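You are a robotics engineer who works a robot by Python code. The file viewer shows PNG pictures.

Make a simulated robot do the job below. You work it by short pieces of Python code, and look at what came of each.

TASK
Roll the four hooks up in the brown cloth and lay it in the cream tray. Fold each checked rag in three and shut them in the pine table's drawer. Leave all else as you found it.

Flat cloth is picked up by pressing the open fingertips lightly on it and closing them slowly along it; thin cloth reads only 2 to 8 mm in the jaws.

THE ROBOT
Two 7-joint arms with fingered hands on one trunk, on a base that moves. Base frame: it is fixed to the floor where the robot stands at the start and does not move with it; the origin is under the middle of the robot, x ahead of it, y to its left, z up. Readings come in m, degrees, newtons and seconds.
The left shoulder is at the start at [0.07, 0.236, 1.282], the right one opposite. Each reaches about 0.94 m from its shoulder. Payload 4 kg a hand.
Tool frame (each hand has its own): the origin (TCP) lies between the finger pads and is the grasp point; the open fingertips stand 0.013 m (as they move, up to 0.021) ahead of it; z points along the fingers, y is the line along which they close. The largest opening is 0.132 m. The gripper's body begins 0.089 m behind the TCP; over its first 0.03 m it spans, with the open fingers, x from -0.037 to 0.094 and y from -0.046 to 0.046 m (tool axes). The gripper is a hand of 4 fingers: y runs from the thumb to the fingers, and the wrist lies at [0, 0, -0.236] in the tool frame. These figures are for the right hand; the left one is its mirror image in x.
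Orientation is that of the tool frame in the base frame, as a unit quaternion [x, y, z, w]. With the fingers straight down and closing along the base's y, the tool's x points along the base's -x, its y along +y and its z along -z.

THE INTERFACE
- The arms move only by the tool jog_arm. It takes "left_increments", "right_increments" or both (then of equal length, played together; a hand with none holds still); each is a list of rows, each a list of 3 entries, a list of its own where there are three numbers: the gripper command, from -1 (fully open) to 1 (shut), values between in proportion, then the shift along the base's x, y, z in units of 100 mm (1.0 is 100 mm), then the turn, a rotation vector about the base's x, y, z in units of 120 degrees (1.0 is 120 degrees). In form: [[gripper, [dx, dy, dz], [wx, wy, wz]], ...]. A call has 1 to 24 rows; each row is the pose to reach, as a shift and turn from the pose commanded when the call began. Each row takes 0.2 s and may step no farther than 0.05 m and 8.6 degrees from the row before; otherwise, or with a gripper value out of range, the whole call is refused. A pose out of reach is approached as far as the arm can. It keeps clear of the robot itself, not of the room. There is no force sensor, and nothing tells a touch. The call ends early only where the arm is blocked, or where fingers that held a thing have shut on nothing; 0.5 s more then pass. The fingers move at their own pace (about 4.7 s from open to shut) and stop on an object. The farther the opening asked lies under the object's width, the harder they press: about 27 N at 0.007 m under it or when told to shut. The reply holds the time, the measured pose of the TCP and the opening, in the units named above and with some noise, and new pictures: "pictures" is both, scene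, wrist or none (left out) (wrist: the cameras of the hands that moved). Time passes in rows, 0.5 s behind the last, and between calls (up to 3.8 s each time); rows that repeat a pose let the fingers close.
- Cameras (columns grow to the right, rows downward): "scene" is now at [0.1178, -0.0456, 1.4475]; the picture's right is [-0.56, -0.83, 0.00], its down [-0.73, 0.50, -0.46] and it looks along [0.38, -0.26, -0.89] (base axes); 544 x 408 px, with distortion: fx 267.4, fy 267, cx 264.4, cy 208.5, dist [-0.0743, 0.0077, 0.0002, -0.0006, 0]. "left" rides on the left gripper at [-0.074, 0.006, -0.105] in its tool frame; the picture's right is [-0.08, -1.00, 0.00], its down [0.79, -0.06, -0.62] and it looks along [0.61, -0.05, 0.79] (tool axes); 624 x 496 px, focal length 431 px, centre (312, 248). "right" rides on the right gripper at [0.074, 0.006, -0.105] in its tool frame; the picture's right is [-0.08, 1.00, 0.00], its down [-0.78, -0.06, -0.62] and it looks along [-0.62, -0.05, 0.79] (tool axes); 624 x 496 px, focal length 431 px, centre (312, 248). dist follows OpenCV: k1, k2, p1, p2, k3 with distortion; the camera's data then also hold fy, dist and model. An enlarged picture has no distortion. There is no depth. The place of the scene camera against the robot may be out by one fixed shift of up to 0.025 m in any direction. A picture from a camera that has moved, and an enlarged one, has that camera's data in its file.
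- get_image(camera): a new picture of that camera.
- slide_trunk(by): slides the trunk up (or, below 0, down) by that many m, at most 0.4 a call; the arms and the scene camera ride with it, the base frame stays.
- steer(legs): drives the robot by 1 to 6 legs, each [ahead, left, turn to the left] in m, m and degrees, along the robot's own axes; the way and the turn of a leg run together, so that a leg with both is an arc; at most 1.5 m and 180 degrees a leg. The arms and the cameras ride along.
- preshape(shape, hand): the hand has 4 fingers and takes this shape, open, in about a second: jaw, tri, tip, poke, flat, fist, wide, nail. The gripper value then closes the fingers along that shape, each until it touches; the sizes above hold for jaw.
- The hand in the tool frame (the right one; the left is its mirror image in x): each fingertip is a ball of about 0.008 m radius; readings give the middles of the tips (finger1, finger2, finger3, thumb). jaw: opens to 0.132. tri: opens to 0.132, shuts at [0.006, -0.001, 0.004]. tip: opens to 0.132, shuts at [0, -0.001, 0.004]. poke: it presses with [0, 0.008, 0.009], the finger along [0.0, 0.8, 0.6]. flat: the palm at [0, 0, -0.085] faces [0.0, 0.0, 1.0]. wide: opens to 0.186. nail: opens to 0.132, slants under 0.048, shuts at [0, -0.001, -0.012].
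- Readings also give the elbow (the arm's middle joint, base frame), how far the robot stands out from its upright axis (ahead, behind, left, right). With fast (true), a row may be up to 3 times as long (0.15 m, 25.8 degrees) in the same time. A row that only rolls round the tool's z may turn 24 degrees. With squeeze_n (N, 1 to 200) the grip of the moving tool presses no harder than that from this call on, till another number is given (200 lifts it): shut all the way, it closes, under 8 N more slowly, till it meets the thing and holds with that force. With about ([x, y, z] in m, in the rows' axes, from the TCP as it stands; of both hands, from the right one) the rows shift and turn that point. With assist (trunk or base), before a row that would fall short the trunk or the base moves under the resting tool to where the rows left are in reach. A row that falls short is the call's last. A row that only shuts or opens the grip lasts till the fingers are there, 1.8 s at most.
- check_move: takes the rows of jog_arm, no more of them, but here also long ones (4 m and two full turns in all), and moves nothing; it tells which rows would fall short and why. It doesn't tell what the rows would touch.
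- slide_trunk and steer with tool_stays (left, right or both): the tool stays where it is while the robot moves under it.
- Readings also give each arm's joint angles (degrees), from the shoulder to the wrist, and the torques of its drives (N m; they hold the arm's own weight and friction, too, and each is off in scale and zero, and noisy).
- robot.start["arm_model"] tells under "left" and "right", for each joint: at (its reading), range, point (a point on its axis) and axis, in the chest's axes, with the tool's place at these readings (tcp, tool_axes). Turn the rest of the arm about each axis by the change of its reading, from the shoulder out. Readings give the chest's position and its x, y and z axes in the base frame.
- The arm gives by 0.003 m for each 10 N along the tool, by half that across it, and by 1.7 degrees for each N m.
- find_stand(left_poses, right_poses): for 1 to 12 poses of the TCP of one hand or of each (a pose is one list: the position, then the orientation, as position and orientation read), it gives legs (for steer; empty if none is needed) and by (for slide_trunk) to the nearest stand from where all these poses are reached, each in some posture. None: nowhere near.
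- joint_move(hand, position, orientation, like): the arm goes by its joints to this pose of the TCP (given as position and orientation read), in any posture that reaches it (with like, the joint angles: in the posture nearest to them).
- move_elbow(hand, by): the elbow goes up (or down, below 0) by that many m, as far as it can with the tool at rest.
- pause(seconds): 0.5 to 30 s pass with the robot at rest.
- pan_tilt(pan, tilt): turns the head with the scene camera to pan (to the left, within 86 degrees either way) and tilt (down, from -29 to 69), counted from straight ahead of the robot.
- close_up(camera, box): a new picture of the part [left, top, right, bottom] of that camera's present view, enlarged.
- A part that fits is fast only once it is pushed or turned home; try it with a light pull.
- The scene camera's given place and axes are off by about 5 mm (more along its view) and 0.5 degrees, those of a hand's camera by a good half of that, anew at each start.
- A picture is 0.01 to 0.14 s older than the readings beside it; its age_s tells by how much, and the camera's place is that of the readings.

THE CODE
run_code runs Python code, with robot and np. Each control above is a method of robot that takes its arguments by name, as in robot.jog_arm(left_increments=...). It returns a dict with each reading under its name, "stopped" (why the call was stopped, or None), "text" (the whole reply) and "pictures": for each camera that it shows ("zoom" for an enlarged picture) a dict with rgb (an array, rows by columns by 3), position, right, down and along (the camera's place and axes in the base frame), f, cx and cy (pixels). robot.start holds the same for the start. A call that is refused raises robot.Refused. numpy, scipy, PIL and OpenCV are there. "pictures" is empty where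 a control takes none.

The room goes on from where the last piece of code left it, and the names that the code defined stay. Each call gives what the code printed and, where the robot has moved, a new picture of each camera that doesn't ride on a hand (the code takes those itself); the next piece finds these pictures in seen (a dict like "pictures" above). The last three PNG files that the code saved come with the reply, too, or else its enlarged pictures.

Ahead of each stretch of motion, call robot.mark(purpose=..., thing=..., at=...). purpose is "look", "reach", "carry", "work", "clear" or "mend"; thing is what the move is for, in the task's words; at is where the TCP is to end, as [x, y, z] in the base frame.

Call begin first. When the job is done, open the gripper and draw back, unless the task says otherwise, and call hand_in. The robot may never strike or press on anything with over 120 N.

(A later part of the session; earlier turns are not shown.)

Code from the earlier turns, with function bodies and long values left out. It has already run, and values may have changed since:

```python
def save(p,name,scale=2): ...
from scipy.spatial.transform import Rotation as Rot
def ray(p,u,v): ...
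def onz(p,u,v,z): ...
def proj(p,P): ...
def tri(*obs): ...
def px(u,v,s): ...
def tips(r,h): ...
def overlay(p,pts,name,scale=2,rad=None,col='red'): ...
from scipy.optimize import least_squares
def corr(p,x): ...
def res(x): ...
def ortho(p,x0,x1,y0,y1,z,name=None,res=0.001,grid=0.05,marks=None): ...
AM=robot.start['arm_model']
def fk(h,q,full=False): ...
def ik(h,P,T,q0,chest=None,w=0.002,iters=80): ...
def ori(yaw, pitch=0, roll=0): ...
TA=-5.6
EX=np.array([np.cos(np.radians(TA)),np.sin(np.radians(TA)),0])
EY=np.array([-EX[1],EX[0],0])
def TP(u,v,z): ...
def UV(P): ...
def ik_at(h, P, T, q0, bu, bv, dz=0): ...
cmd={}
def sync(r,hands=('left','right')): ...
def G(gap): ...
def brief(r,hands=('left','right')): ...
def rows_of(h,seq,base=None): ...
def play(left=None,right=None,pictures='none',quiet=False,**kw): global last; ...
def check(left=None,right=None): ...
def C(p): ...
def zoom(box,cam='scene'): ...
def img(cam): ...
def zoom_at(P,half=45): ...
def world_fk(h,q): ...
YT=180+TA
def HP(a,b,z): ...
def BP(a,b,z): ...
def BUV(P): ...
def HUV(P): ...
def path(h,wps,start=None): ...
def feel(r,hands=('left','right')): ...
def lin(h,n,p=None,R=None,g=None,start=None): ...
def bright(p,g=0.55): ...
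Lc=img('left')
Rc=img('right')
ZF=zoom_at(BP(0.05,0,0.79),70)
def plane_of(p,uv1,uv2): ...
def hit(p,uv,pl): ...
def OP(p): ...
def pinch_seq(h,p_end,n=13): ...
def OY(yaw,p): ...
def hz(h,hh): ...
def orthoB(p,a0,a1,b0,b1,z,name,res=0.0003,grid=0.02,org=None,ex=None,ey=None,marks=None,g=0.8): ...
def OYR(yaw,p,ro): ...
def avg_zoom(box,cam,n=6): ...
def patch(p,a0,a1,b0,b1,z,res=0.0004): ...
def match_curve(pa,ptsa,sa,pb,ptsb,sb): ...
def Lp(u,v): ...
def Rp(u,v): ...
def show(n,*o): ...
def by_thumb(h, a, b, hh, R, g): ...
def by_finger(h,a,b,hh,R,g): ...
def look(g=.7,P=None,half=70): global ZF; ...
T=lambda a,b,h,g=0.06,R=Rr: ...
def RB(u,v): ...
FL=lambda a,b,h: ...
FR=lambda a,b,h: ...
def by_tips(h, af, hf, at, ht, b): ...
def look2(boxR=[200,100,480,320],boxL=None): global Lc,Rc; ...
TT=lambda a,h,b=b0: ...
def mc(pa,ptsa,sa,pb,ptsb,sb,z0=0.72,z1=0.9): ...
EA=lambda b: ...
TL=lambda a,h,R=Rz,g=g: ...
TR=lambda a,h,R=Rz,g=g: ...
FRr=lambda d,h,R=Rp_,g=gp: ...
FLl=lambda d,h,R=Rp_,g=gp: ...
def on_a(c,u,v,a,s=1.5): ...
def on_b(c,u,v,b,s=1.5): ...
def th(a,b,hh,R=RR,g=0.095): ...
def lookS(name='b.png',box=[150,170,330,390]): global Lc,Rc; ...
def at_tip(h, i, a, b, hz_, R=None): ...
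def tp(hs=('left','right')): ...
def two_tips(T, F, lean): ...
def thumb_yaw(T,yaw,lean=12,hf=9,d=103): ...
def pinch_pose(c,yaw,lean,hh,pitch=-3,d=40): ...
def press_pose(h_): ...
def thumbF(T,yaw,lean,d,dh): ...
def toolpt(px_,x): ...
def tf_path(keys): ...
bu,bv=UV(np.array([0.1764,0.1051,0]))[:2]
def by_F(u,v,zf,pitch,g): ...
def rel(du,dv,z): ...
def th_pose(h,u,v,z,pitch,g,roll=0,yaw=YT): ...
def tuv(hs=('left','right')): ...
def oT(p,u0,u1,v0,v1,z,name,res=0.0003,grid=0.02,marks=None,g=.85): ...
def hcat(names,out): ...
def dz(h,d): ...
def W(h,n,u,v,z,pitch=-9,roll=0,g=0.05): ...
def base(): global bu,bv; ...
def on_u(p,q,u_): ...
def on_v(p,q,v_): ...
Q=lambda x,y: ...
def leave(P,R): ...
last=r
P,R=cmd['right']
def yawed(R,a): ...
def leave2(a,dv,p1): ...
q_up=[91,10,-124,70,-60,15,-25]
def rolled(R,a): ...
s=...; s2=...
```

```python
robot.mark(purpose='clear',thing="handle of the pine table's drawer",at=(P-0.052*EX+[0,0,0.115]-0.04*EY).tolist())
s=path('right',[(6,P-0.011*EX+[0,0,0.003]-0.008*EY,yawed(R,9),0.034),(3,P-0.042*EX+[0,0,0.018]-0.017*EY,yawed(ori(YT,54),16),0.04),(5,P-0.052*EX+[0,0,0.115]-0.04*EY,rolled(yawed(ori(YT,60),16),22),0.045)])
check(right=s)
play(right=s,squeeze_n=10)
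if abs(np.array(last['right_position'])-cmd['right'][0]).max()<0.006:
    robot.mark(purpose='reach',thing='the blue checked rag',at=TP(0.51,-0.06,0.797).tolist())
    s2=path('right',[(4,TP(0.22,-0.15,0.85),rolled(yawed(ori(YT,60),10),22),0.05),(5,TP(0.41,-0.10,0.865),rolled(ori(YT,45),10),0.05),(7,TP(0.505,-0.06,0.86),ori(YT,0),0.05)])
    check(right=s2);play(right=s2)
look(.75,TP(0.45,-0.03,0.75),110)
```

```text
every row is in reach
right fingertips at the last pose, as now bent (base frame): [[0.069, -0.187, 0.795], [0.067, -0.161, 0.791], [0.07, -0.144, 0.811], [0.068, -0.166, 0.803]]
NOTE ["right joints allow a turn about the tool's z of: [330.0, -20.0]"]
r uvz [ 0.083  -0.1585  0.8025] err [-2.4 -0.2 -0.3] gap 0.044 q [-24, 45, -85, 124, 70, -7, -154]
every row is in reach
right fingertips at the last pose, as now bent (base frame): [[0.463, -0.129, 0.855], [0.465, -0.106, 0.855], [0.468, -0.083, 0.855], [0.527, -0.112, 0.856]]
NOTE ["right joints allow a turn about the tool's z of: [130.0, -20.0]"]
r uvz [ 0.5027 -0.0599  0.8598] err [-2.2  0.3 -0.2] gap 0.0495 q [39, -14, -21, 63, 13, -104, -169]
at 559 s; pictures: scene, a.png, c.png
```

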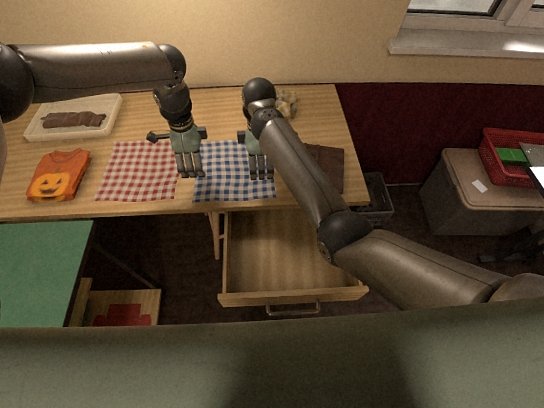

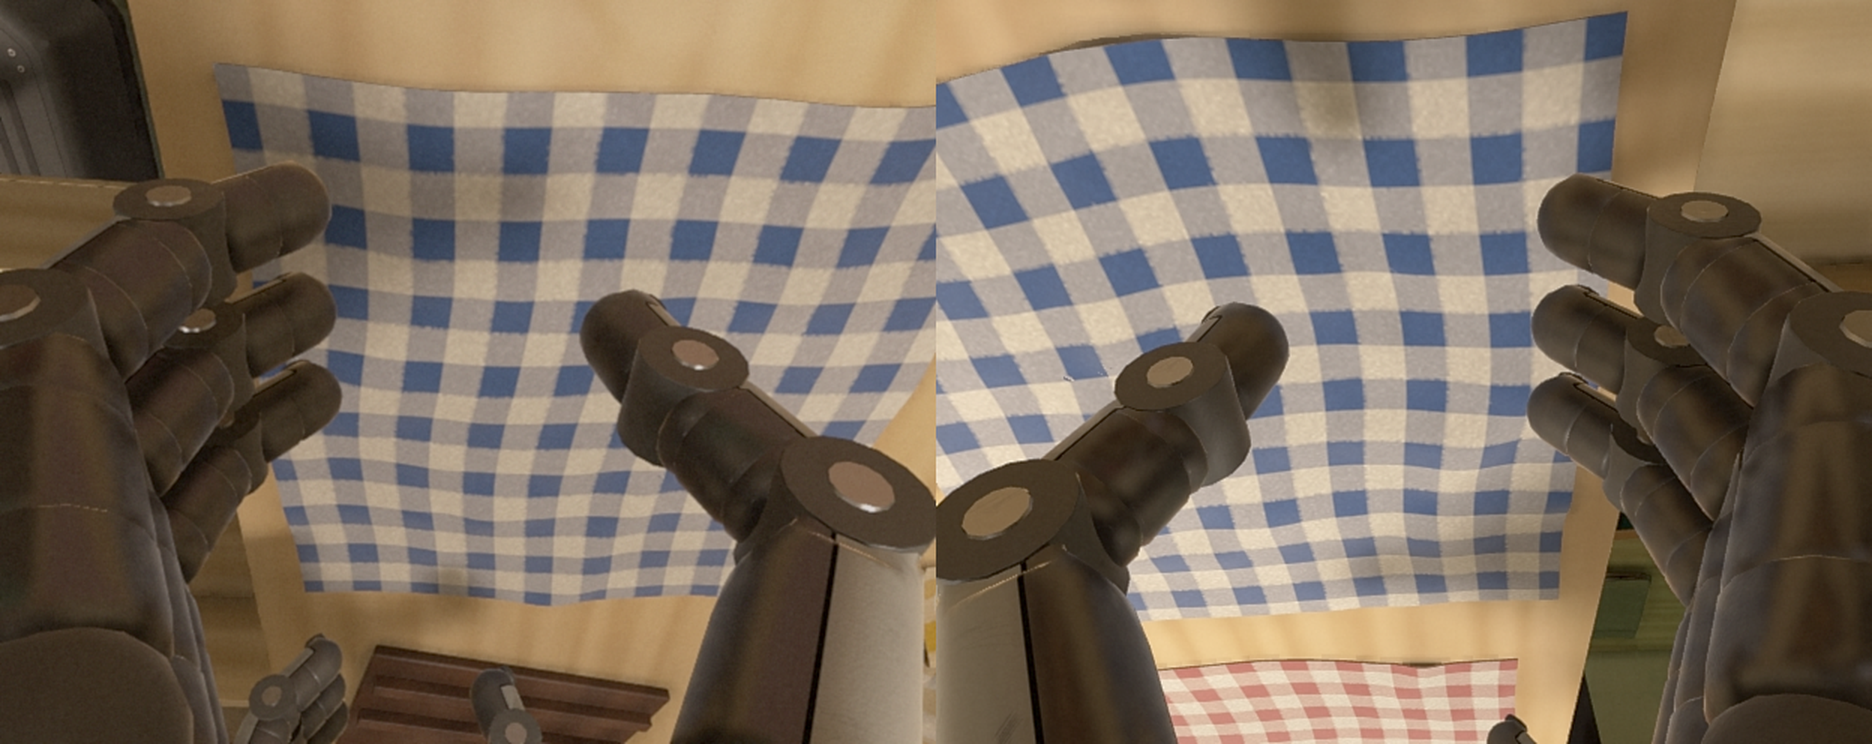

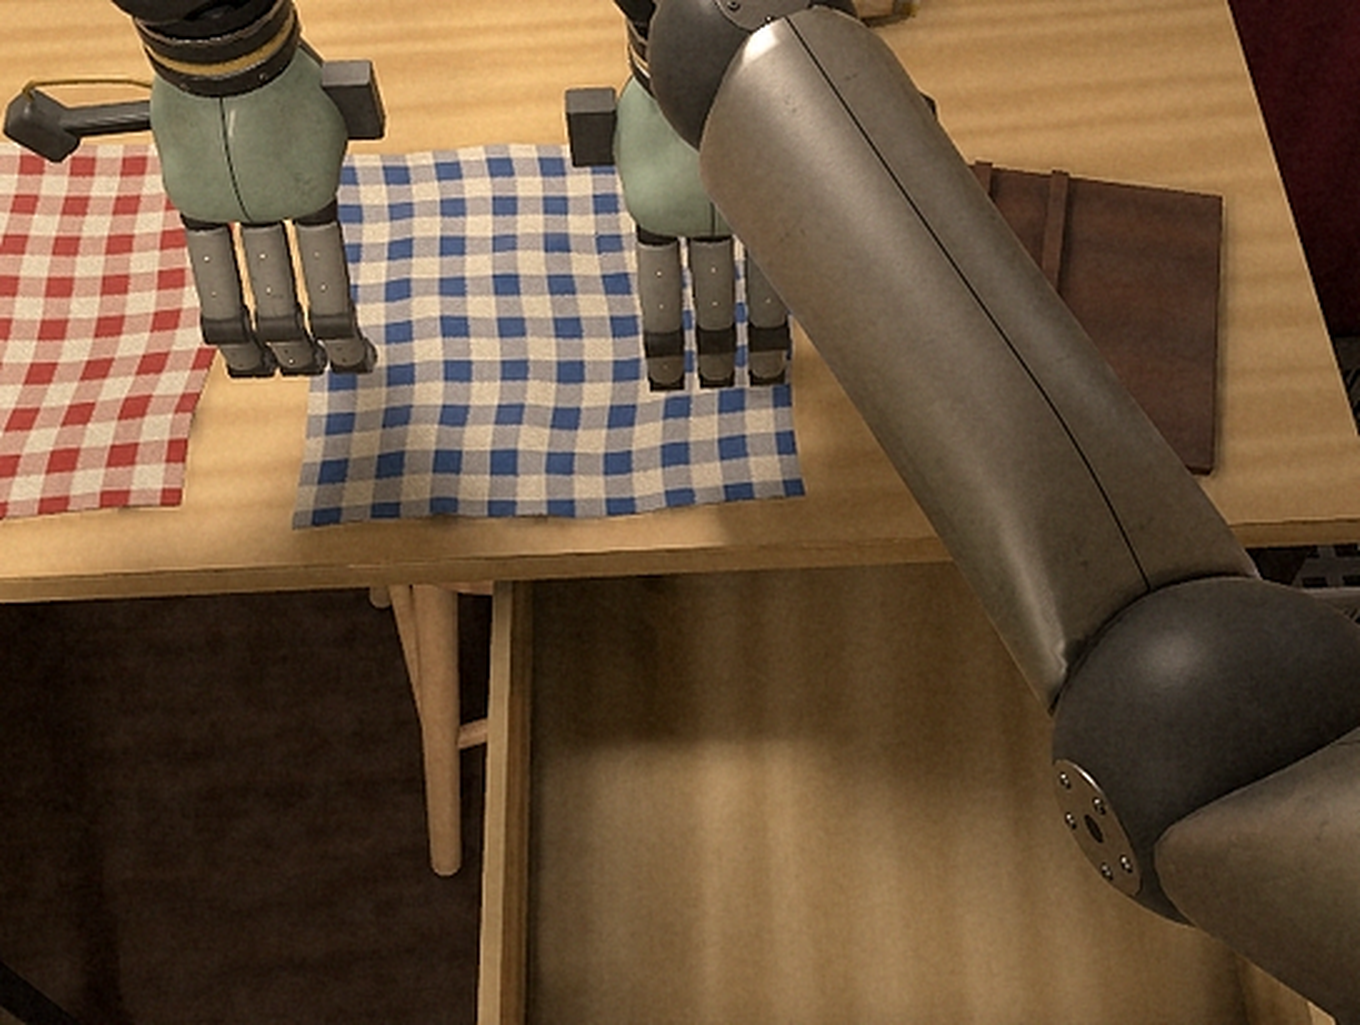

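```python
print([ (j['range']) for j in robot.start['arm_model']['right']['joints']] if 'joints' in robot.start['arm_model']['right'] else robot.start['arm_model']['right'])
qa=np.array(last['right_joint angles']);qb=ik_at('right',TP(0.505,-0.06,0.86),ori(YT,0),q_up,bu,bv)[0];print(qb)
for t in np.linspace(0,1,9):
    p,T=fk('right',qa+(qb-qa)*t)[:2];print(round(t,2),np.round(p+[bu,bv,1.2813],3),np.round(T[:,2],2))
```

```text
{'at': [85.58, 75.1, -106.72, 119.3, -71.63, -10.8, 42.37], 'range': [[-66.0, 170.0], [-23.0, 147.0], [-147.0, 147.0], [2.0, 144.0], [-84.0, 84.0], [-115.0, 115.0], [-172.0, 172.0]], 'point': [[0.0666, -0.1602, 0.0007], [0.0666, -0.2334, 0.0008], [0.0933, -0.3341, -0.001], [0.1839, -0.5614, -0.0165], [0.39, -0.3916, -0.107], [0.3803, -0.3802, -0.1841], [0.3806, -0.3798, -0.2391]], 'axis': [[0.0, -1.0, 0.0016], [-0.0744, -0.0016, -0.9972], [0.2564, -0.9664, -0.0176], [0.3485, 0.0755, 0.9343], [0.6648, -0.7226, -0.1896], [0.737, 0.6759, 0.0079], [0.0043, 0.007, -1.0]], 'slides': [False, False, False, False, False, False, False], 'tcp': [0.3814, -0.3786, -0.4204], 'tool_axes': [[-1.0, -0.0027, -0.0043], [-0.0027, 1.0, 0.007], [0.0043, 0.007, -1.0]]}
[  90.  -20. -137.   36.  -58.   36.  -29.]
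0.0 [ 0.499 -0.057  0.864] [ 0.    0.01 -1.  ]
0.12 [0.572 0.023 0.915] [ 0.41 -0.03 -0.91]
0.25 [0.6   0.126 0.963] [ 0.67  0.11 -0.73]
0.38 [0.582 0.223 0.98 ] [ 0.73  0.34 -0.6 ]
0.5 [0.537 0.282 0.955] [ 0.61  0.53 -0.59]
0.62 [0.495 0.281 0.9  ] [ 0.42  0.58 -0.7 ]
0.75 [0.475 0.22  0.848] [ 0.25  0.46 -0.85]
0.88 [0.48  0.118 0.829] [ 0.11  0.24 -0.97]
1.0 [0.498 0.006 0.859] [ 0.01 -0.01 -1.  ]
at 559 s; pictures: none, as the robot has not moved
```

```python
def ik_loc(h,Pc,Tc,q0,w=0.002,iters=80,lim=True,elz=None):
    rg=np.array(AM[h]['range']).astype(float)
    if not lim: rg=rg+[-200,200]
    q=np.clip(np.array(q0,float),rg[:,0]+2.5,rg[:,1]-2.5)
    def f(q):
        p,t,pts,_=fk(h,q,True);r=np.r_[(p-Pc)*10,Rot.from_matrix(t@Tc.T).as_rotvec()*2,w*np.radians(q-q0)]
        return r if elz is None else np.r_[r,(pts[3][2]-elz)*1]
    s=least_squares(f,q,bounds=(rg[:,0]+2,rg[:,1]-2),max_nfev=iters,x_scale=30.)
    e=f(s.x);return s.x,np.linalg.norm(e[:3])/10,np.degrees(np.linalg.norm(e[3:6])/2)
def ik_at(h,P,T,q0,bu,bv,dz=0):
    Rb=Rot.from_euler('z',TA,degrees=True).as_matrix()
    q,e,a=ik_loc(h,Rb.T@(np.array(P)-TP(bu,bv,0))-[0.004,0,1.2813+dz],Rb.T@T,np.array(q0,float))
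    return np.round(q),round(e,4),round(a,1),np.round(fk(h,q,True)[2][3]+[bu,bv,1.2813+dz],2)
p,T,pts,_=fk('right',qa,True);q=qa.copy()
for ez in np.arange(pts[3][2],0.10,0.025):
    q,e,a=ik_loc('right',p,T,q,lim=False,elz=ez);print(round(ez+1.281,3),np.round(q),round(e,4),np.round(fk('right',q,True)[2][3],2))
```

```text
1.041 [  39.  -14.  -21.   63.   13. -104. -169.] 0.0 [ 0.3  -0.14 -0.24]
1.066 [  45.  -15.  -31.   54.   54. -105. -202.] 0.0 [ 0.32 -0.13 -0.22]
1.091 [  49.  -18.  -31.   44.   72. -103. -219.] 0.0 [ 0.33 -0.11 -0.19]
1.116 [  53.  -22.  -23.   35.   82.  -97. -231.] 0.0 [ 0.34 -0.09 -0.16]
1.141 [  57.  -27.   -8.   29.   87.  -83. -240.] 0.0 [ 0.34 -0.07 -0.14]
1.166 [  62.  -31.   14.   27.   88.  -63. -247.] 0.0 [ 0.35 -0.06 -0.12]
1.191 [  68.  -35.   45.   28.   87.  -37. -255.] 0.0 [ 0.35 -0.05 -0.09]
1.216 [  75.  -38.   76.   34.   83.  -11. -265.] 0.0 [ 0.35 -0.04 -0.07]
1.241 [  83.  -39.  101.   41.   76.    7. -274.] 0.0 [ 0.35 -0.04 -0.04]
1.266 [  90.  -38.  120.   47.   67.   19. -283.] 0.0 [ 0.36 -0.04 -0.01]
1.291 [  96.  -37.  137.   53.   56.   28. -294.] 0.0 [ 0.36 -0.04  0.01]
1.316 [ 102.  -33.  153.   58.   42.   35. -306.] 0.0 [ 0.36 -0.06  0.04]
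1.341 [ 106.  -26.  174.   63.   18.   41. -325.] 0.0 [ 0.38 -0.08  0.06]
1.366 [ 107.  -21.  186.   64.    0.   41. -338.] 0.0002 [ 0.38 -0.11  0.07]
at 559 s; pictures: none, as the robot has not moved
```

```python
def swivel(h,q,step):
    p,T,pts,_=fk(h,q,True);S_=pts[1];W_=pts[5];ax=(W_-S_)/np.linalg.norm(W_-S_)
    E=S_+Rot.from_rotvec(ax*np.radians(step)).as_matrix()@(pts[3]-S_);n=np.cross(ax,E-S_);n/=np.linalg.norm(n)
    def f(x):
        p2,T2,pt,_=fk(h,x,True);return np.r_[(p2-p)*10,Rot.from_matrix(T2@T.T).as_rotvec()*2,(pt[3]-S_)@n*3]
    return least_squares(f,q,x_scale=30.).x
for st in (15,-15):
    q=qa.copy();print(st)
    for i in range(9):
        q=swivel('right',q,st);print(np.round(q),np.round(fk('right',q,True)[2][3],2))
```

```text
15
[  43.  -18.   -0.   55.  -51. -106. -118.] [ 0.32 -0.13 -0.22]
[  44.  -18.    2.   54.  -56. -106. -114.] [ 0.32 -0.13 -0.22]
[  44.  -18.    3.   54.  -59. -107. -112.] [ 0.32 -0.13 -0.21]
[  45.  -19.    5.   53.  -63. -108. -109.] [ 0.32 -0.12 -0.21]
[  45.  -20.    7.   52.  -68. -109. -105.] [ 0.32 -0.12 -0.21]
[  46.  -21.   10.   50.  -73. -111. -100.] [ 0.33 -0.12 -0.2 ]
[  48.  -22.   14.   48.  -81. -115.  -94.] [ 0.33 -0.11 -0.19]
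[  53.  -24.   28.   39.  -97. -125.  -81.] [ 0.34 -0.1  -0.17]
[  59.  -28.   53.   28. -108. -149.  -77.] [ 0.35 -0.09 -0.15]
-15
[  45.  -14.  -31.   55.   54. -106. -201.] [ 0.32 -0.13 -0.22]
[  45.  -14.  -32.   54.   56. -106. -203.] [ 0.32 -0.13 -0.22]
[  46.  -14.  -33.   54.   59. -107. -206.] [ 0.32 -0.13 -0.21]
[  46.  -13.  -35.   53.   63. -108. -209.] [ 0.33 -0.14 -0.21]
[  47.  -13.  -37.   52.   68. -110. -213.] [ 0.33 -0.14 -0.21]
[  49.  -13.  -39.   50.   74. -112. -217.] [ 0.33 -0.14 -0.2 ]
[  51.  -13.  -43.   47.   82. -115. -224.] [ 0.34 -0.14 -0.19]
[  57.  -12.  -55.   37.  100. -129. -238.] [ 0.36 -0.13 -0.17]
[  62.  -11.  -76.   28.  109. -151. -240.] [ 0.37 -0.14 -0.15]
at 559 s; pictures: none, as the robot has not moved
```

```python
play(right=lin('right',2,TP(0.505,-0.075,0.895)))
qb=ik_at('right',TP(0.505,-0.07,0.885),ori(YT,0),[100,10,-124,65,-60,20,-28],bu,bv)[0];print(qb)
r=robot.joint_move(hand='right',position=TP(0.505,-0.07,0.885).tolist(),orientation=Rot.from_matrix(ori(YT,0)).as_quat().tolist(),like=qb.tolist());last=r
print(r['stopped'],r['t'],r['right_joint angles'],np.round(UV(np.array(r['right_position'])),4))
cmd['right']=(TP(0.505,-0.07,0.885),ori(YT,0))
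look(.75,TP(0.55,0.03,0.783),80)
oT(Lc,0.41,0.62,0.03,0.19,0.781,'t1.png',res=0.00022);oT(Rc,0.41,0.62,-0.12,0.04,0.785,'t2.png',res=0.00022);hcat(['t1.png','t2.png'],'b.png');save(ZF,'c.png',2.5)
```

```text
NOTE ["right joints allow a turn about the tool's z of: [360.0, -20.0]"]
r uvz [ 0.5034 -0.0745  0.8941] err [-1.6  0.6 -0.9] gap 0.0495 q [39, -14, -16, 69, 1, -110, -161]
[  95.   -4. -125.   53.  -63.   25.  -28.]
None 566.2 [95.0, -3.7, -123.6, 53.4, -64.3, 23.7, -29.1] [ 0.5049 -0.07    0.8848]
at 566 s; pictures: scene, t2.png, b.png, c.png
```

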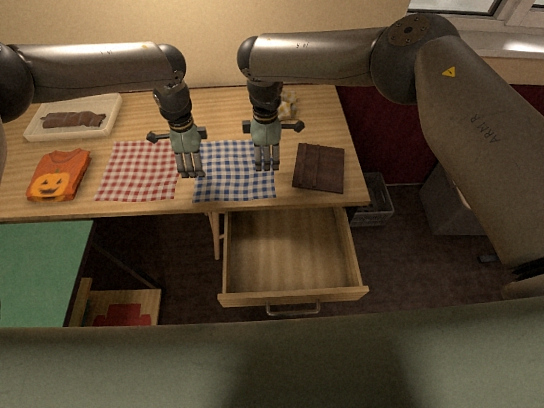

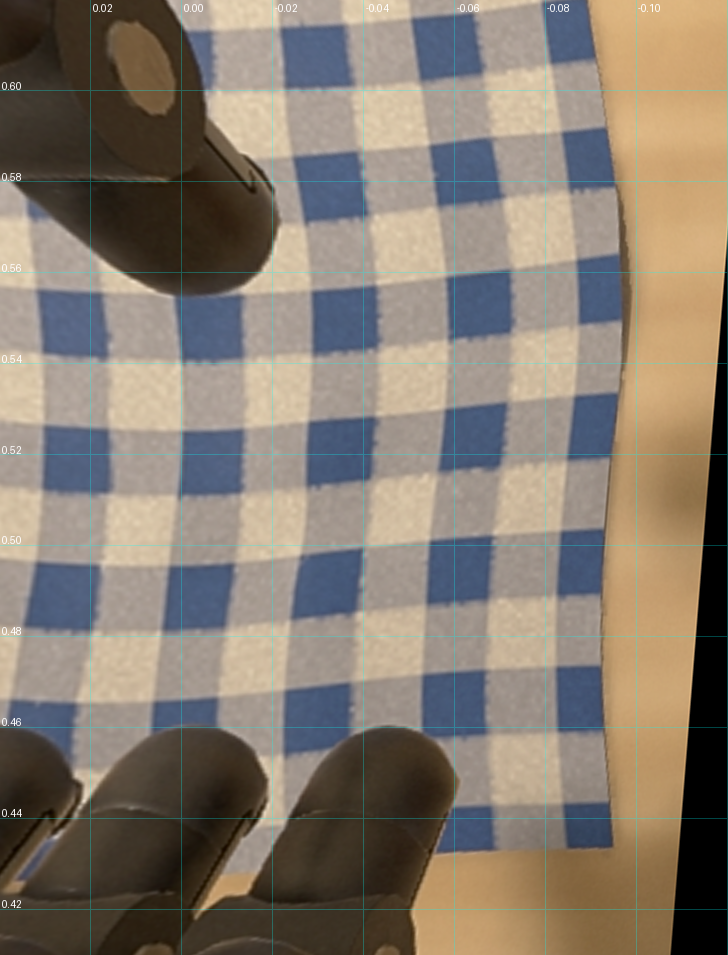

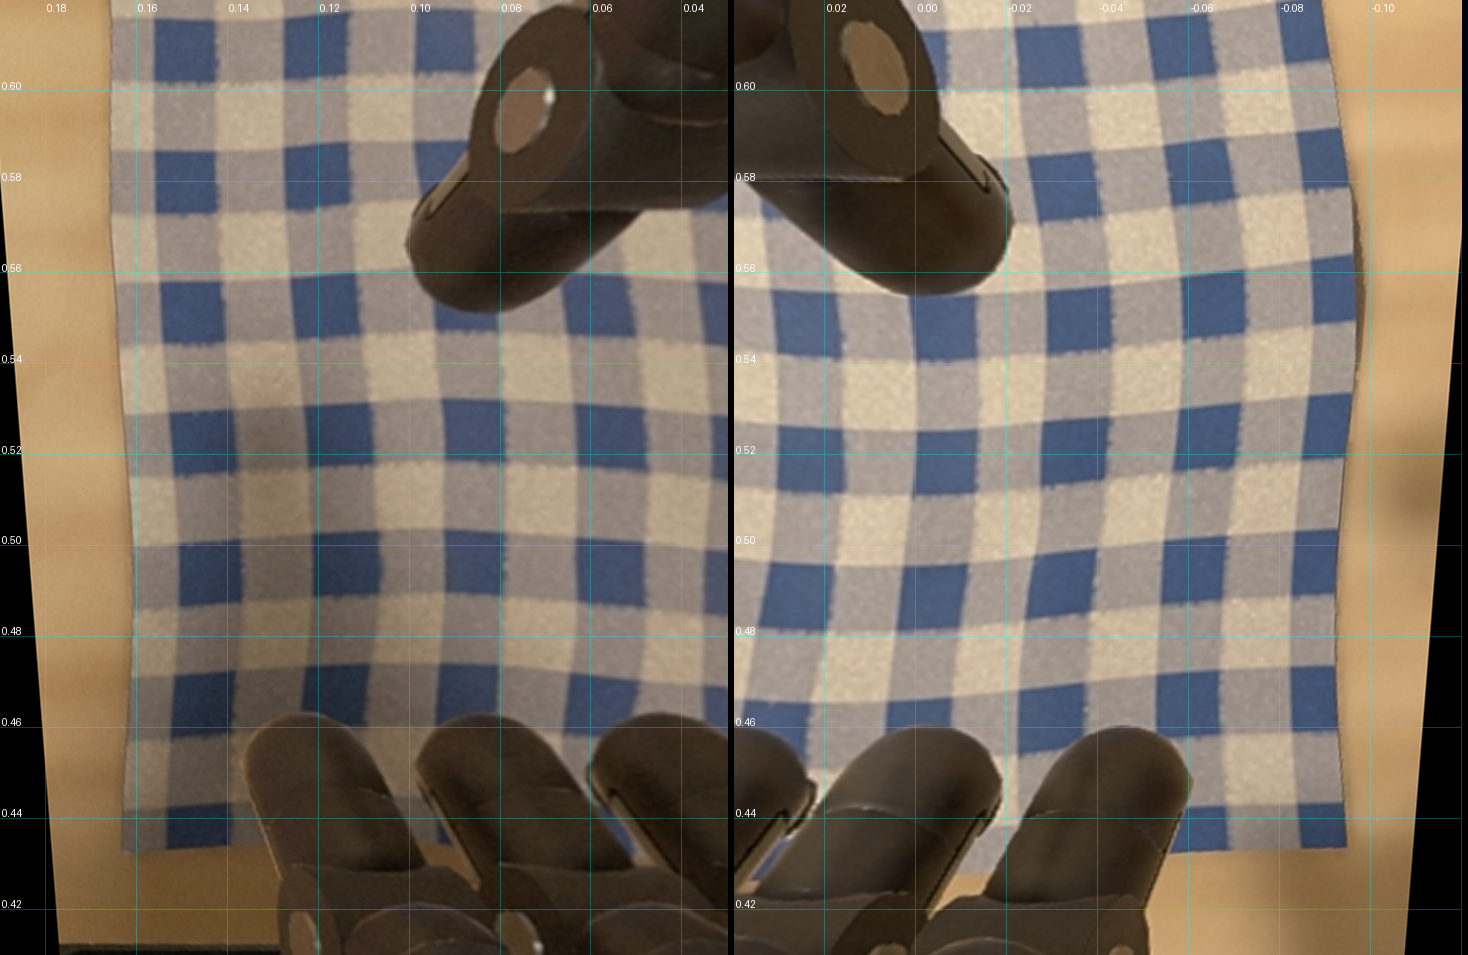

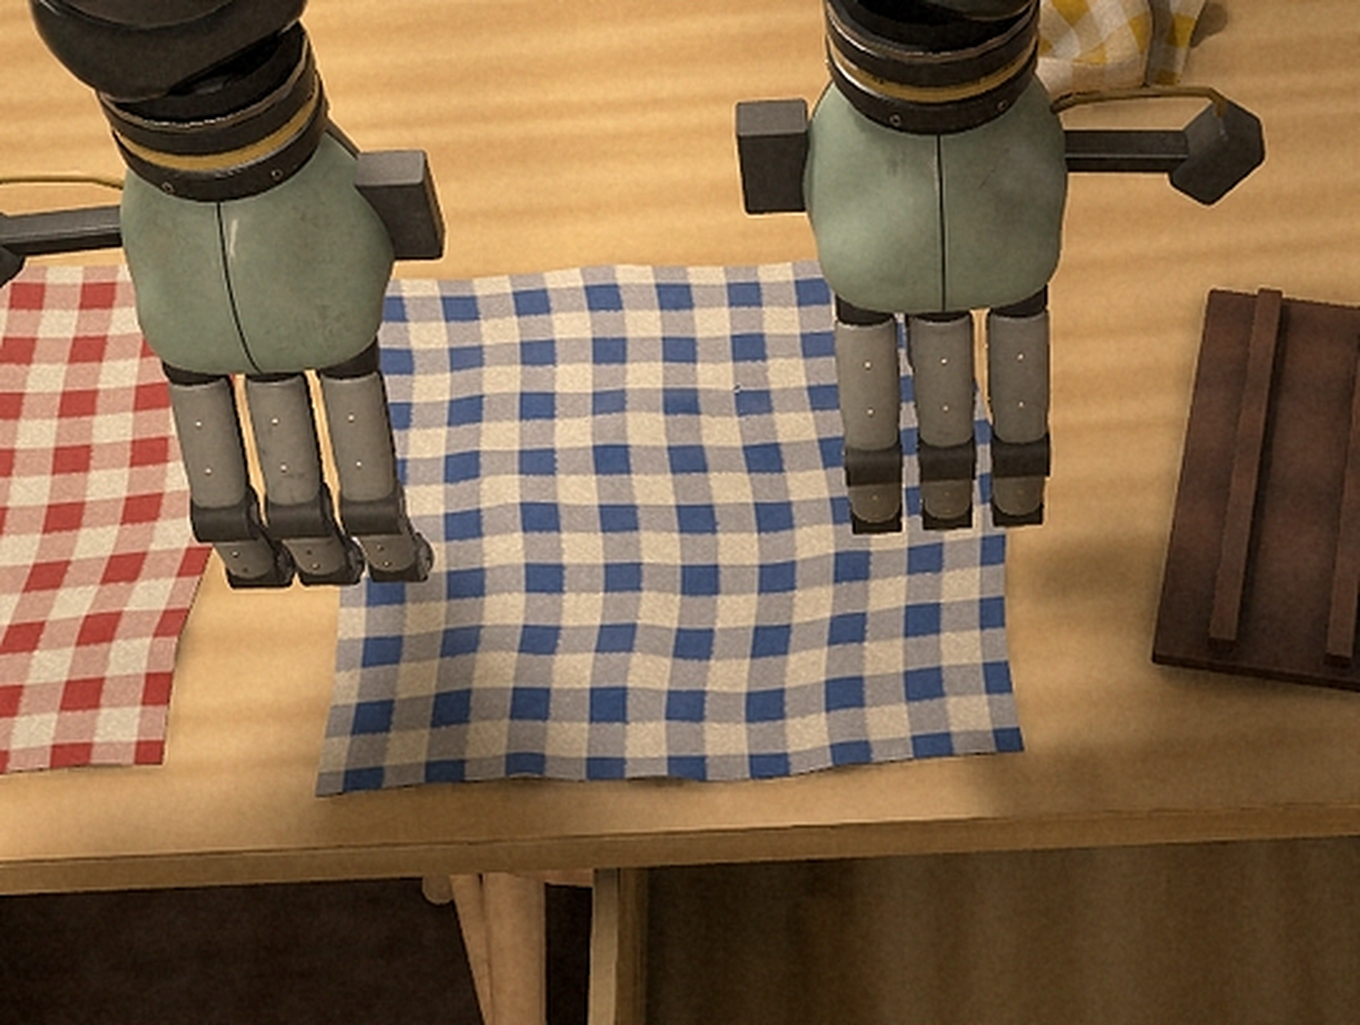

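```python
robot.mark(purpose='reach',thing='the blue checked rag, a third in from its near edge',at=TP(0.515,0.121,0.792).tolist())
RV=ori(YT,-0.6)
PL=TP(0.5145,0.119,0.783+0.0040+0.0046);PR=TP(0.5145,-0.054,0.783+0.0072+0.0046)
sl=path('left',[(5,PL+[0,0,0.008],RV,0.046),(2,PL,RV,0.046)]);sr=path('right',[(5,PR+[0,0,0.008],RV,0.046),(2,PR,RV,0.046)])
check(left=sl,right=sr)
play(left=sl,right=sr,squeeze_n=10);tuv();feel(last)
look(.75)
```

```text
every row is in reach
left fingertips at the last pose, as now bent (base frame): [[0.493, 0.096, 0.787], [0.491, 0.073, 0.787], [0.489, 0.05, 0.787], [0.559, 0.066, 0.787]]
right fingertips at the last pose, as now bent (base frame): [[0.472, -0.124, 0.79], [0.474, -0.101, 0.79], [0.476, -0.078, 0.79], [0.541, -0.107, 0.79]]
NOTE ["left joints allow a turn about the tool's z of: [140.0, -250.0]", "right joints allow a turn about the tool's z of: [150.0, -150.0]"]
l uvz [0.5152 0.1207 0.792 ] err [0.8 1.7 0.4] gap 0.046 q [86, 12, -124, 53, -59, 17, -43]
r uvz [ 0.5151 -0.0548  0.7952] err [ 0.5 -0.9  0.4] gap 0.0465 q [81, -16, -136, 28, -58, 33, -33]
left [[483.5, 143.6, 5.1], [484.0, 120.6, 3.4], [484.5, 98.3, 4.4], [547.8, 120.2, 5.2]]
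right [[484.0, -77.6, 7.4], [484.5, -55.2, 7.7], [485.0, -31.6, 7.5], [547.9, -55.2, 7.7]]
l tq [21.58, 0.67, 5.21, -1.38, 0.0, -0.11, -0.1] tips [[31.6, 4.3], [31.1, 6.0], [30.6, 5.0], [-32.7, 3.3]]
r tq [26.04, -1.63, 2.73, -3.4, -0.06, -0.1, 0.01] tips [[31.0, 5.2], [30.6, 4.8], [30.1, 5.0], [-32.8, 4.1]]
at 569 s; pictures: scene, a.png
```

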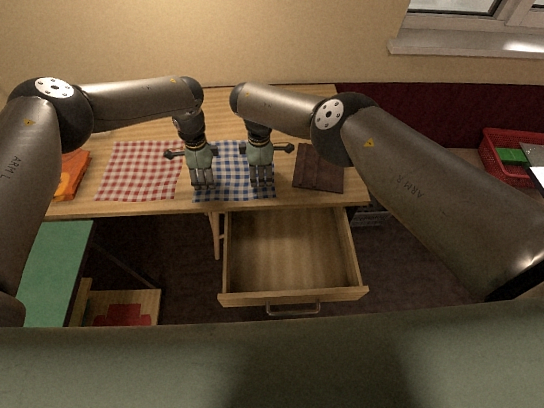

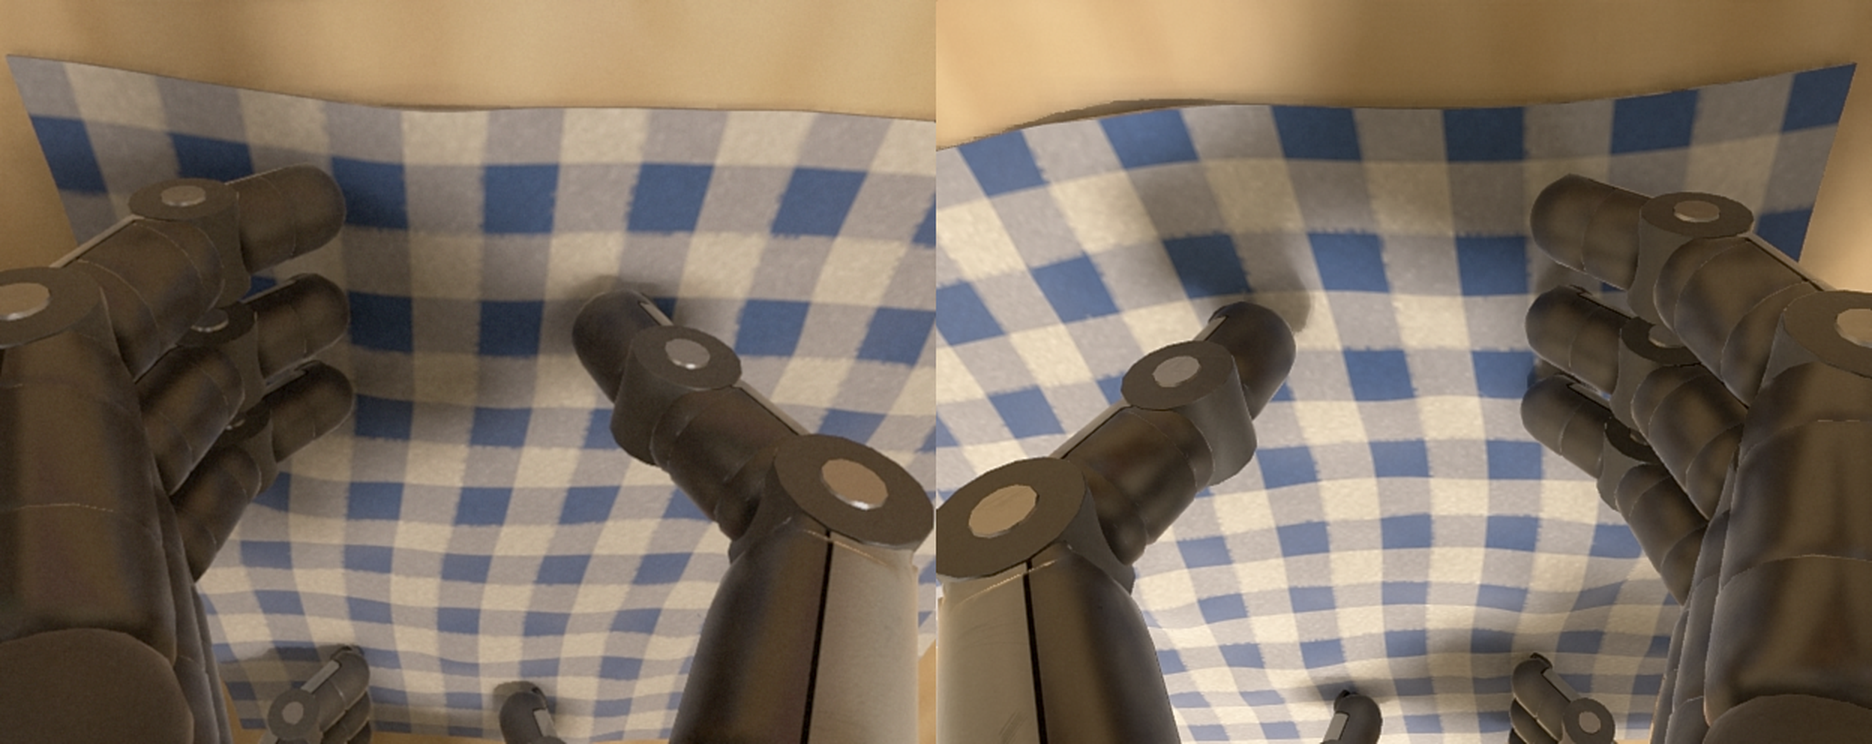

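```python
def close_seq(h,d,n=12):
    s=dz(h,d);s+=lin(h,n,None,None,0.0,start=s[-1]);return s+[s[-1]]
play(left=close_seq('left',-0.0014),right=close_seq('right',-0.0014),squeeze_n=10);tuv();feel(last)
look(.75,TP(0.55,0.03,0.783),80)
```

```text
NOTE ["left joints allow a turn about the tool's z of: [140.0, -250.0]", "right joints allow a turn about the tool's z of: [140.0, -150.0]"]
l uvz [0.5159 0.1205 0.7911] err [1.5 1.4 0.9] gap 0.006 q [86, 12, -124, 53, -58, 17, -43]
r uvz [ 0.5146 -0.0544  0.7935] err [ 0.  -0.5  0.1] gap 0.0067 q [81, -16, -137, 27, -58, 33, -33]
left [[507.9, 143.4, 4.9], [503.5, 120.3, 4.4], [509.2, 97.4, 5.5], [521.6, 120.2, 6.7]]
right [[507.4, -77.8, 7.4], [505.6, -53.9, 7.4], [506.6, -31.0, 7.8], [519.5, -54.3, 10.9]]
l tq [20.82, 1.22, 4.54, -2.05, -0.16, -0.2, -0.13] tips [[8.0, 3.2], [12.4, 3.8], [6.6, 2.7], [-5.7, 1.3]]
r tq [26.26, -1.51, 2.4, -3.74, -0.02, 0.05, 0.0] tips [[7.0, 3.2], [8.9, 3.2], [8.0, 2.8], [-4.9, -0.5]]
at 573 s; pictures: scene, a.png, c.png
```

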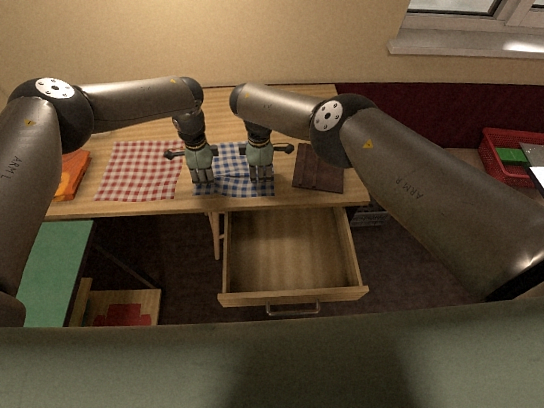

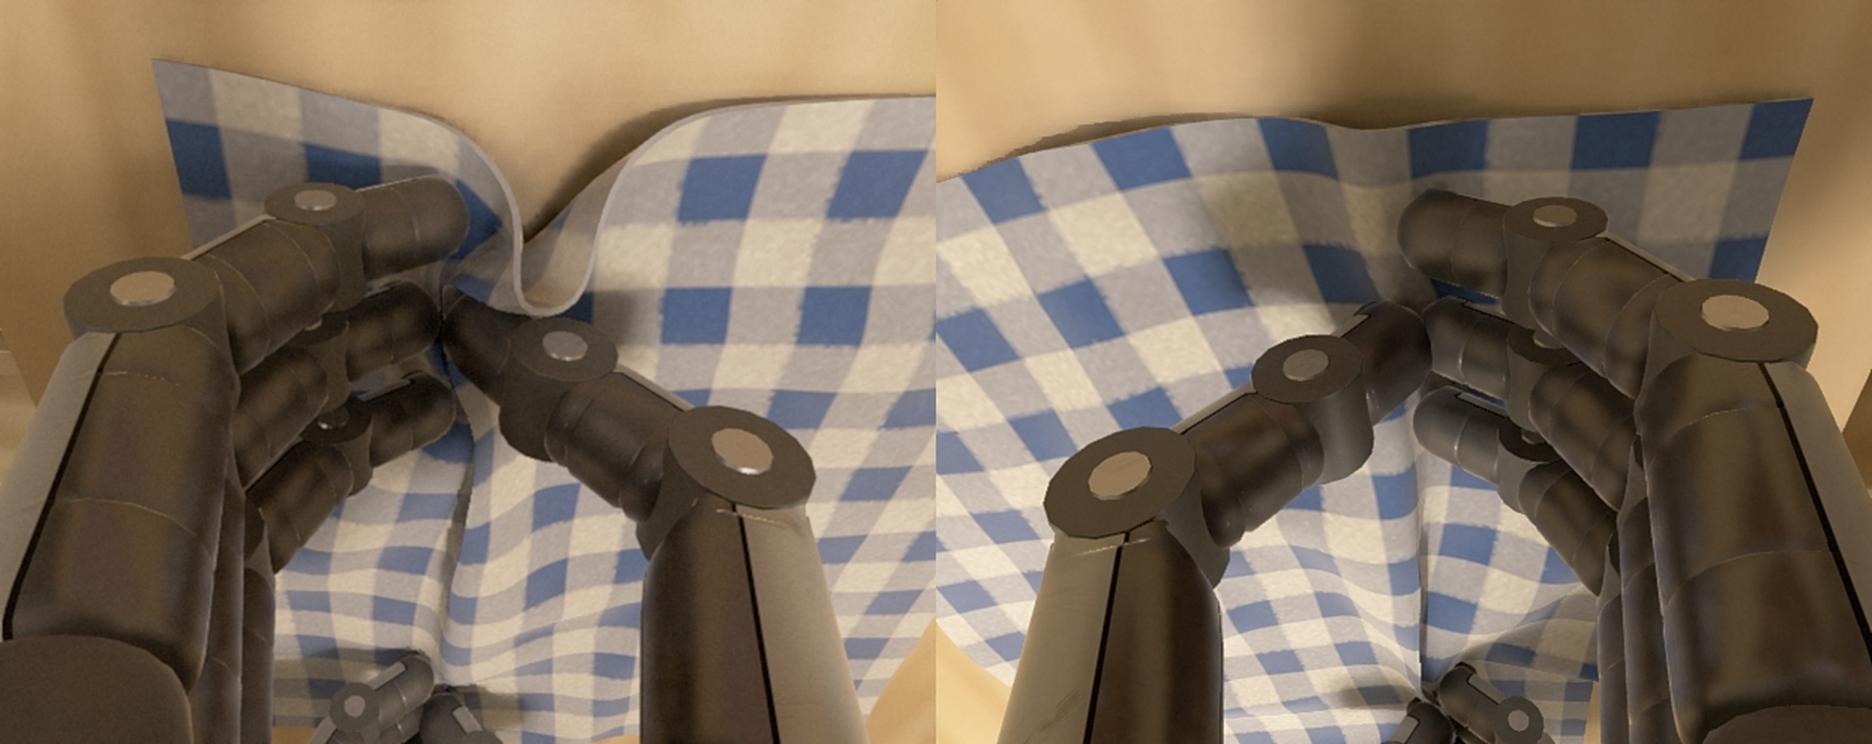

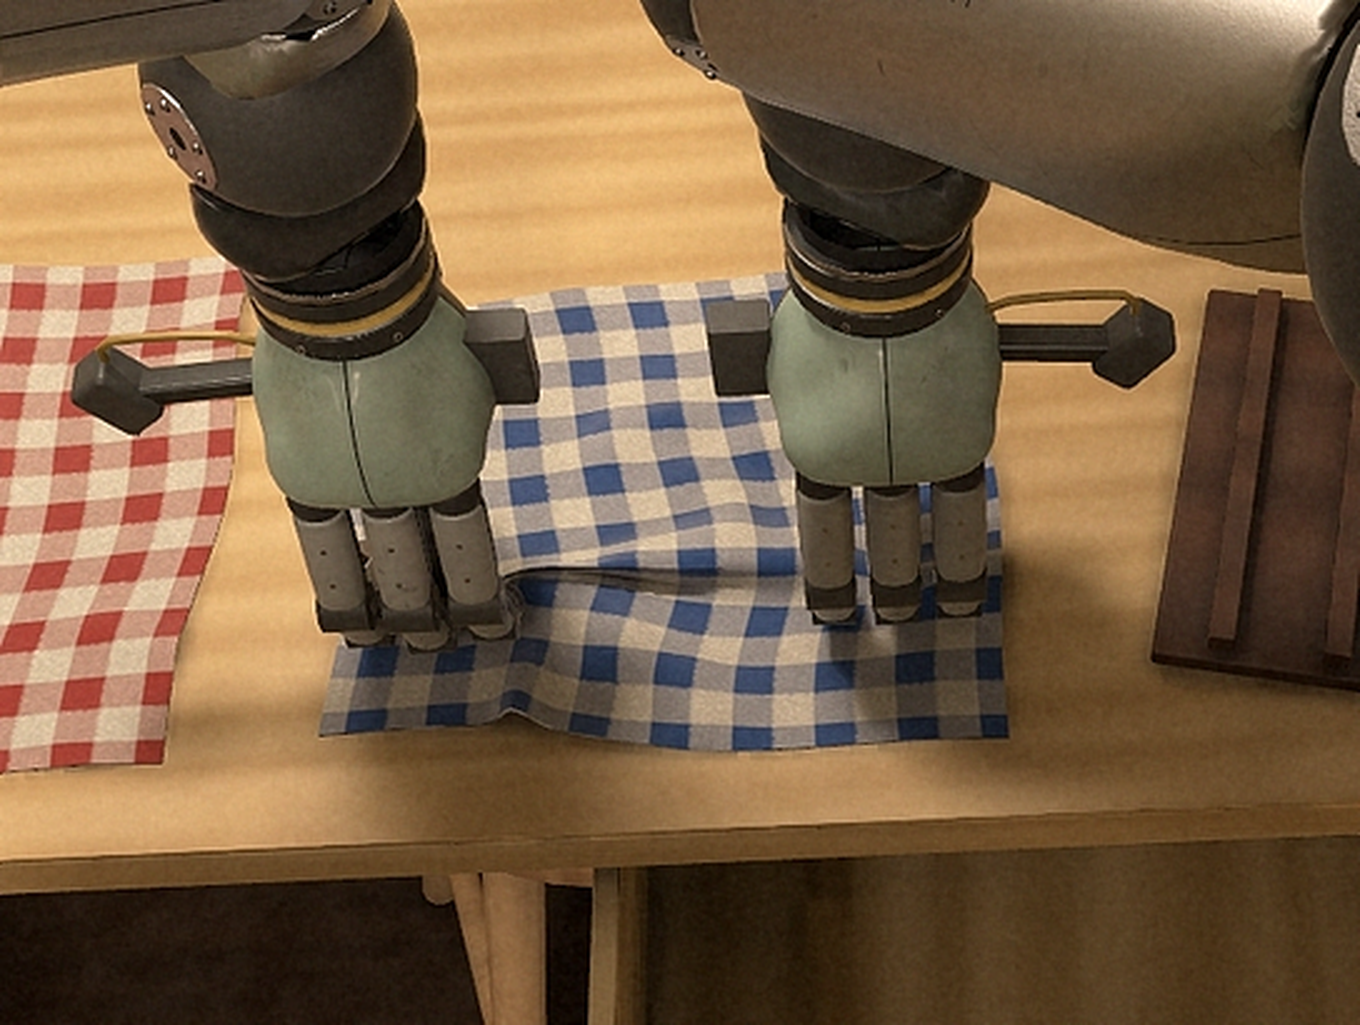

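```python
Z1=zoom([230,140,410,330],'left');save(bright(Z1,.55),'a.png',2)
Z2=zoom([230,400,420,496],'right');save(bright(Z2,.55),'b.png',2)
```

```text
at 573 s; pictures: a.png, b.png
```

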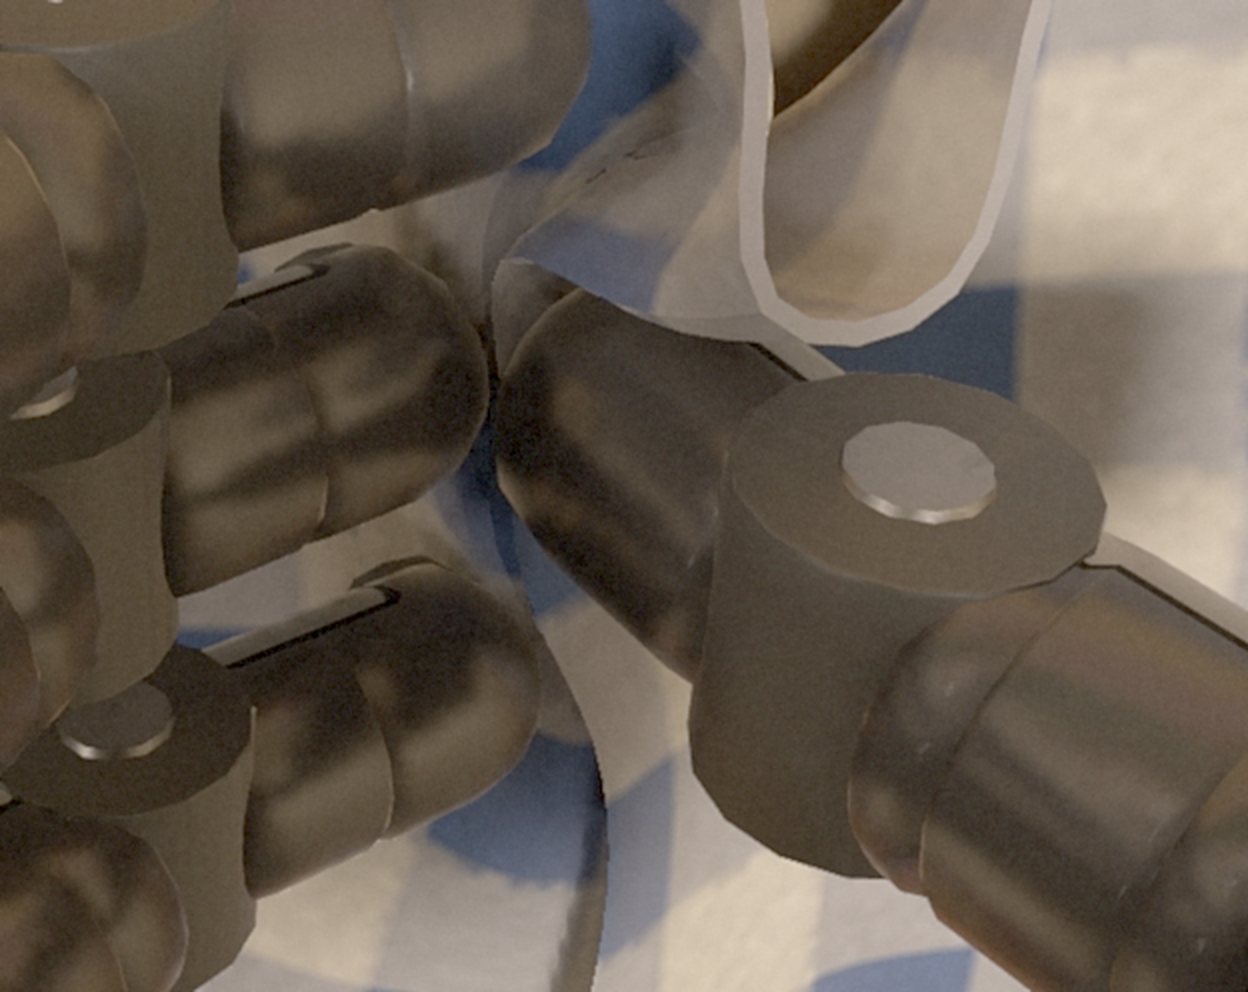

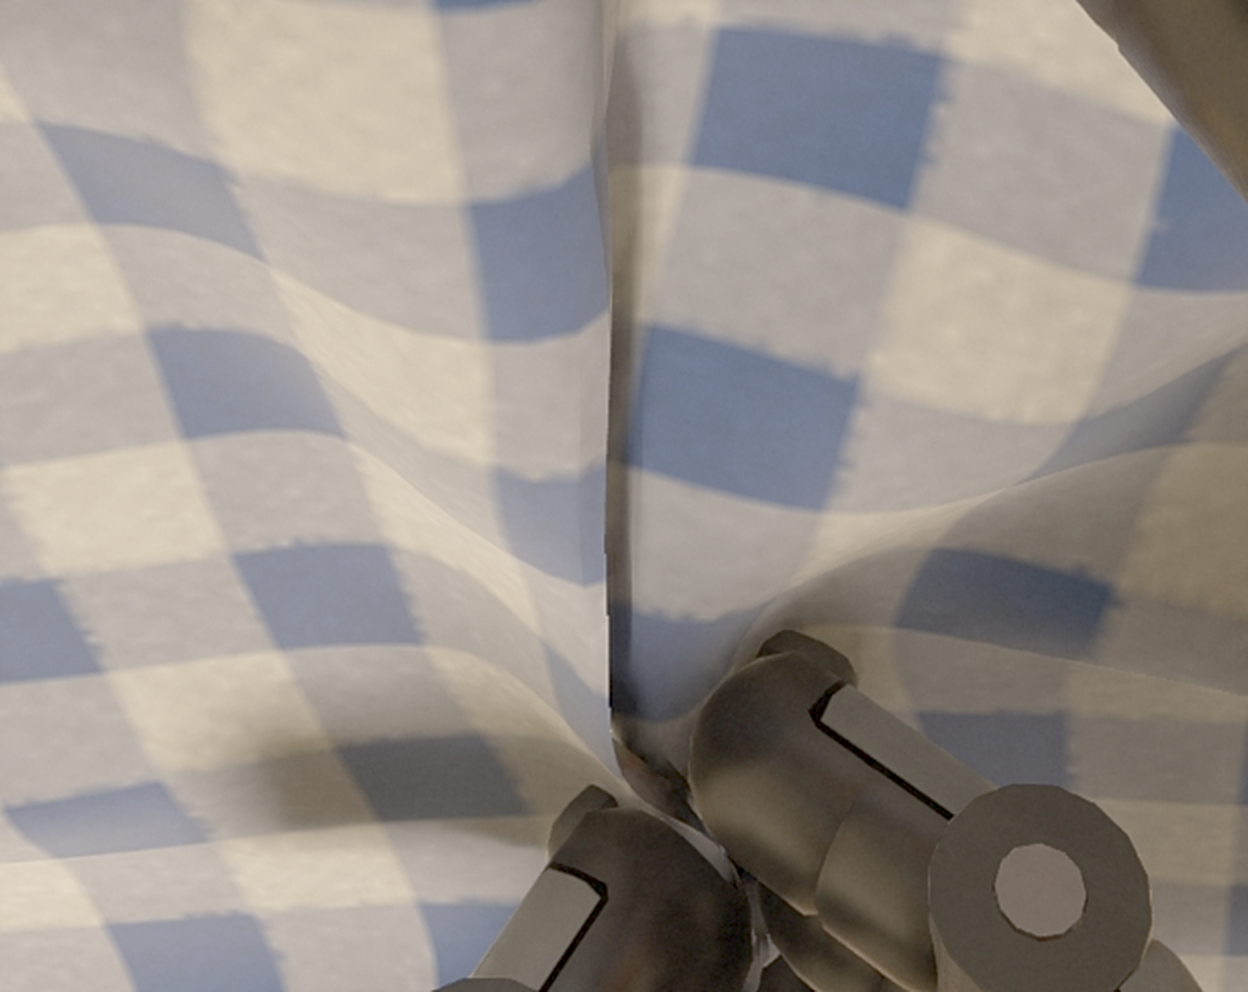

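```python
robot.mark(purpose='mend',thing='the blue checked rag (pinch missed)',at=cmd['left'][0].tolist())
RV2=ori(YT,-1.2)
sl=lin('left',8,PL+[0,0,0.0002],RV2,0.052);sr=lin('right',2,PR+[0,0,0.002],RV2,0.012);sr+=lin('right',6,PR+[0,0,0.002],RV2,0.052,start=sr[-1])
play(left=sl+[sl[-1]],right=sr+[sr[-1]],squeeze_n=10);tuv();feel(last)
look(.75,TP(0.55,0.03,0.783),80)
oT(Lc,0.41,0.62,0.03,0.19,0.781,'t1.png',res=0.00022);oT(Rc,0.41,0.62,-0.12,0.04,0.784,'t2.png',res=0.00022);hcat(['t1.png','t2.png'],'b.png');save(ZF,'c.png',2.5);look(.75)
```

```text
NOTE ["left joints allow a turn about the tool's z of: [140.0, -250.0]", "right joints allow a turn about the tool's z of: [100.0, -150.0]"]
l uvz [0.5156 0.121  0.7913] err [ 1.2  1.9 -0.5] gap 0.062 q [86, 12, -124, 52, -59, 18, -43]
r uvz [ 0.5151 -0.0541  0.7966] err [ 0.6 -0.2 -0.2] gap 0.0508 q [81, -17, -138, 26, -58, 36, -33]
left [[474.8, 144.6, 5.0], [480.1, 120.4, 3.7], [480.5, 97.7, 3.5], [558.2, 120.5, 4.3]]
right [[480.9, -76.4, 9.1], [480.6, -53.7, 9.5], [481.8, -30.8, 8.7], [549.7, -53.5, 9.2]]
l tq [21.69, 0.34, 4.43, -2.68, -0.31, -0.21, -0.16] tips [[40.7, 4.0], [35.4, 5.3], [34.9, 5.6], [-42.7, 3.2]]
r tq [26.86, -0.86, 2.32, -3.48, -0.12, -0.06, 0.01] tips [[34.0, 5.2], [34.4, 4.8], [33.3, 5.6], [-34.6, 3.7]]
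at 576 s; pictures: scene, b.png, c.png, a.png
```

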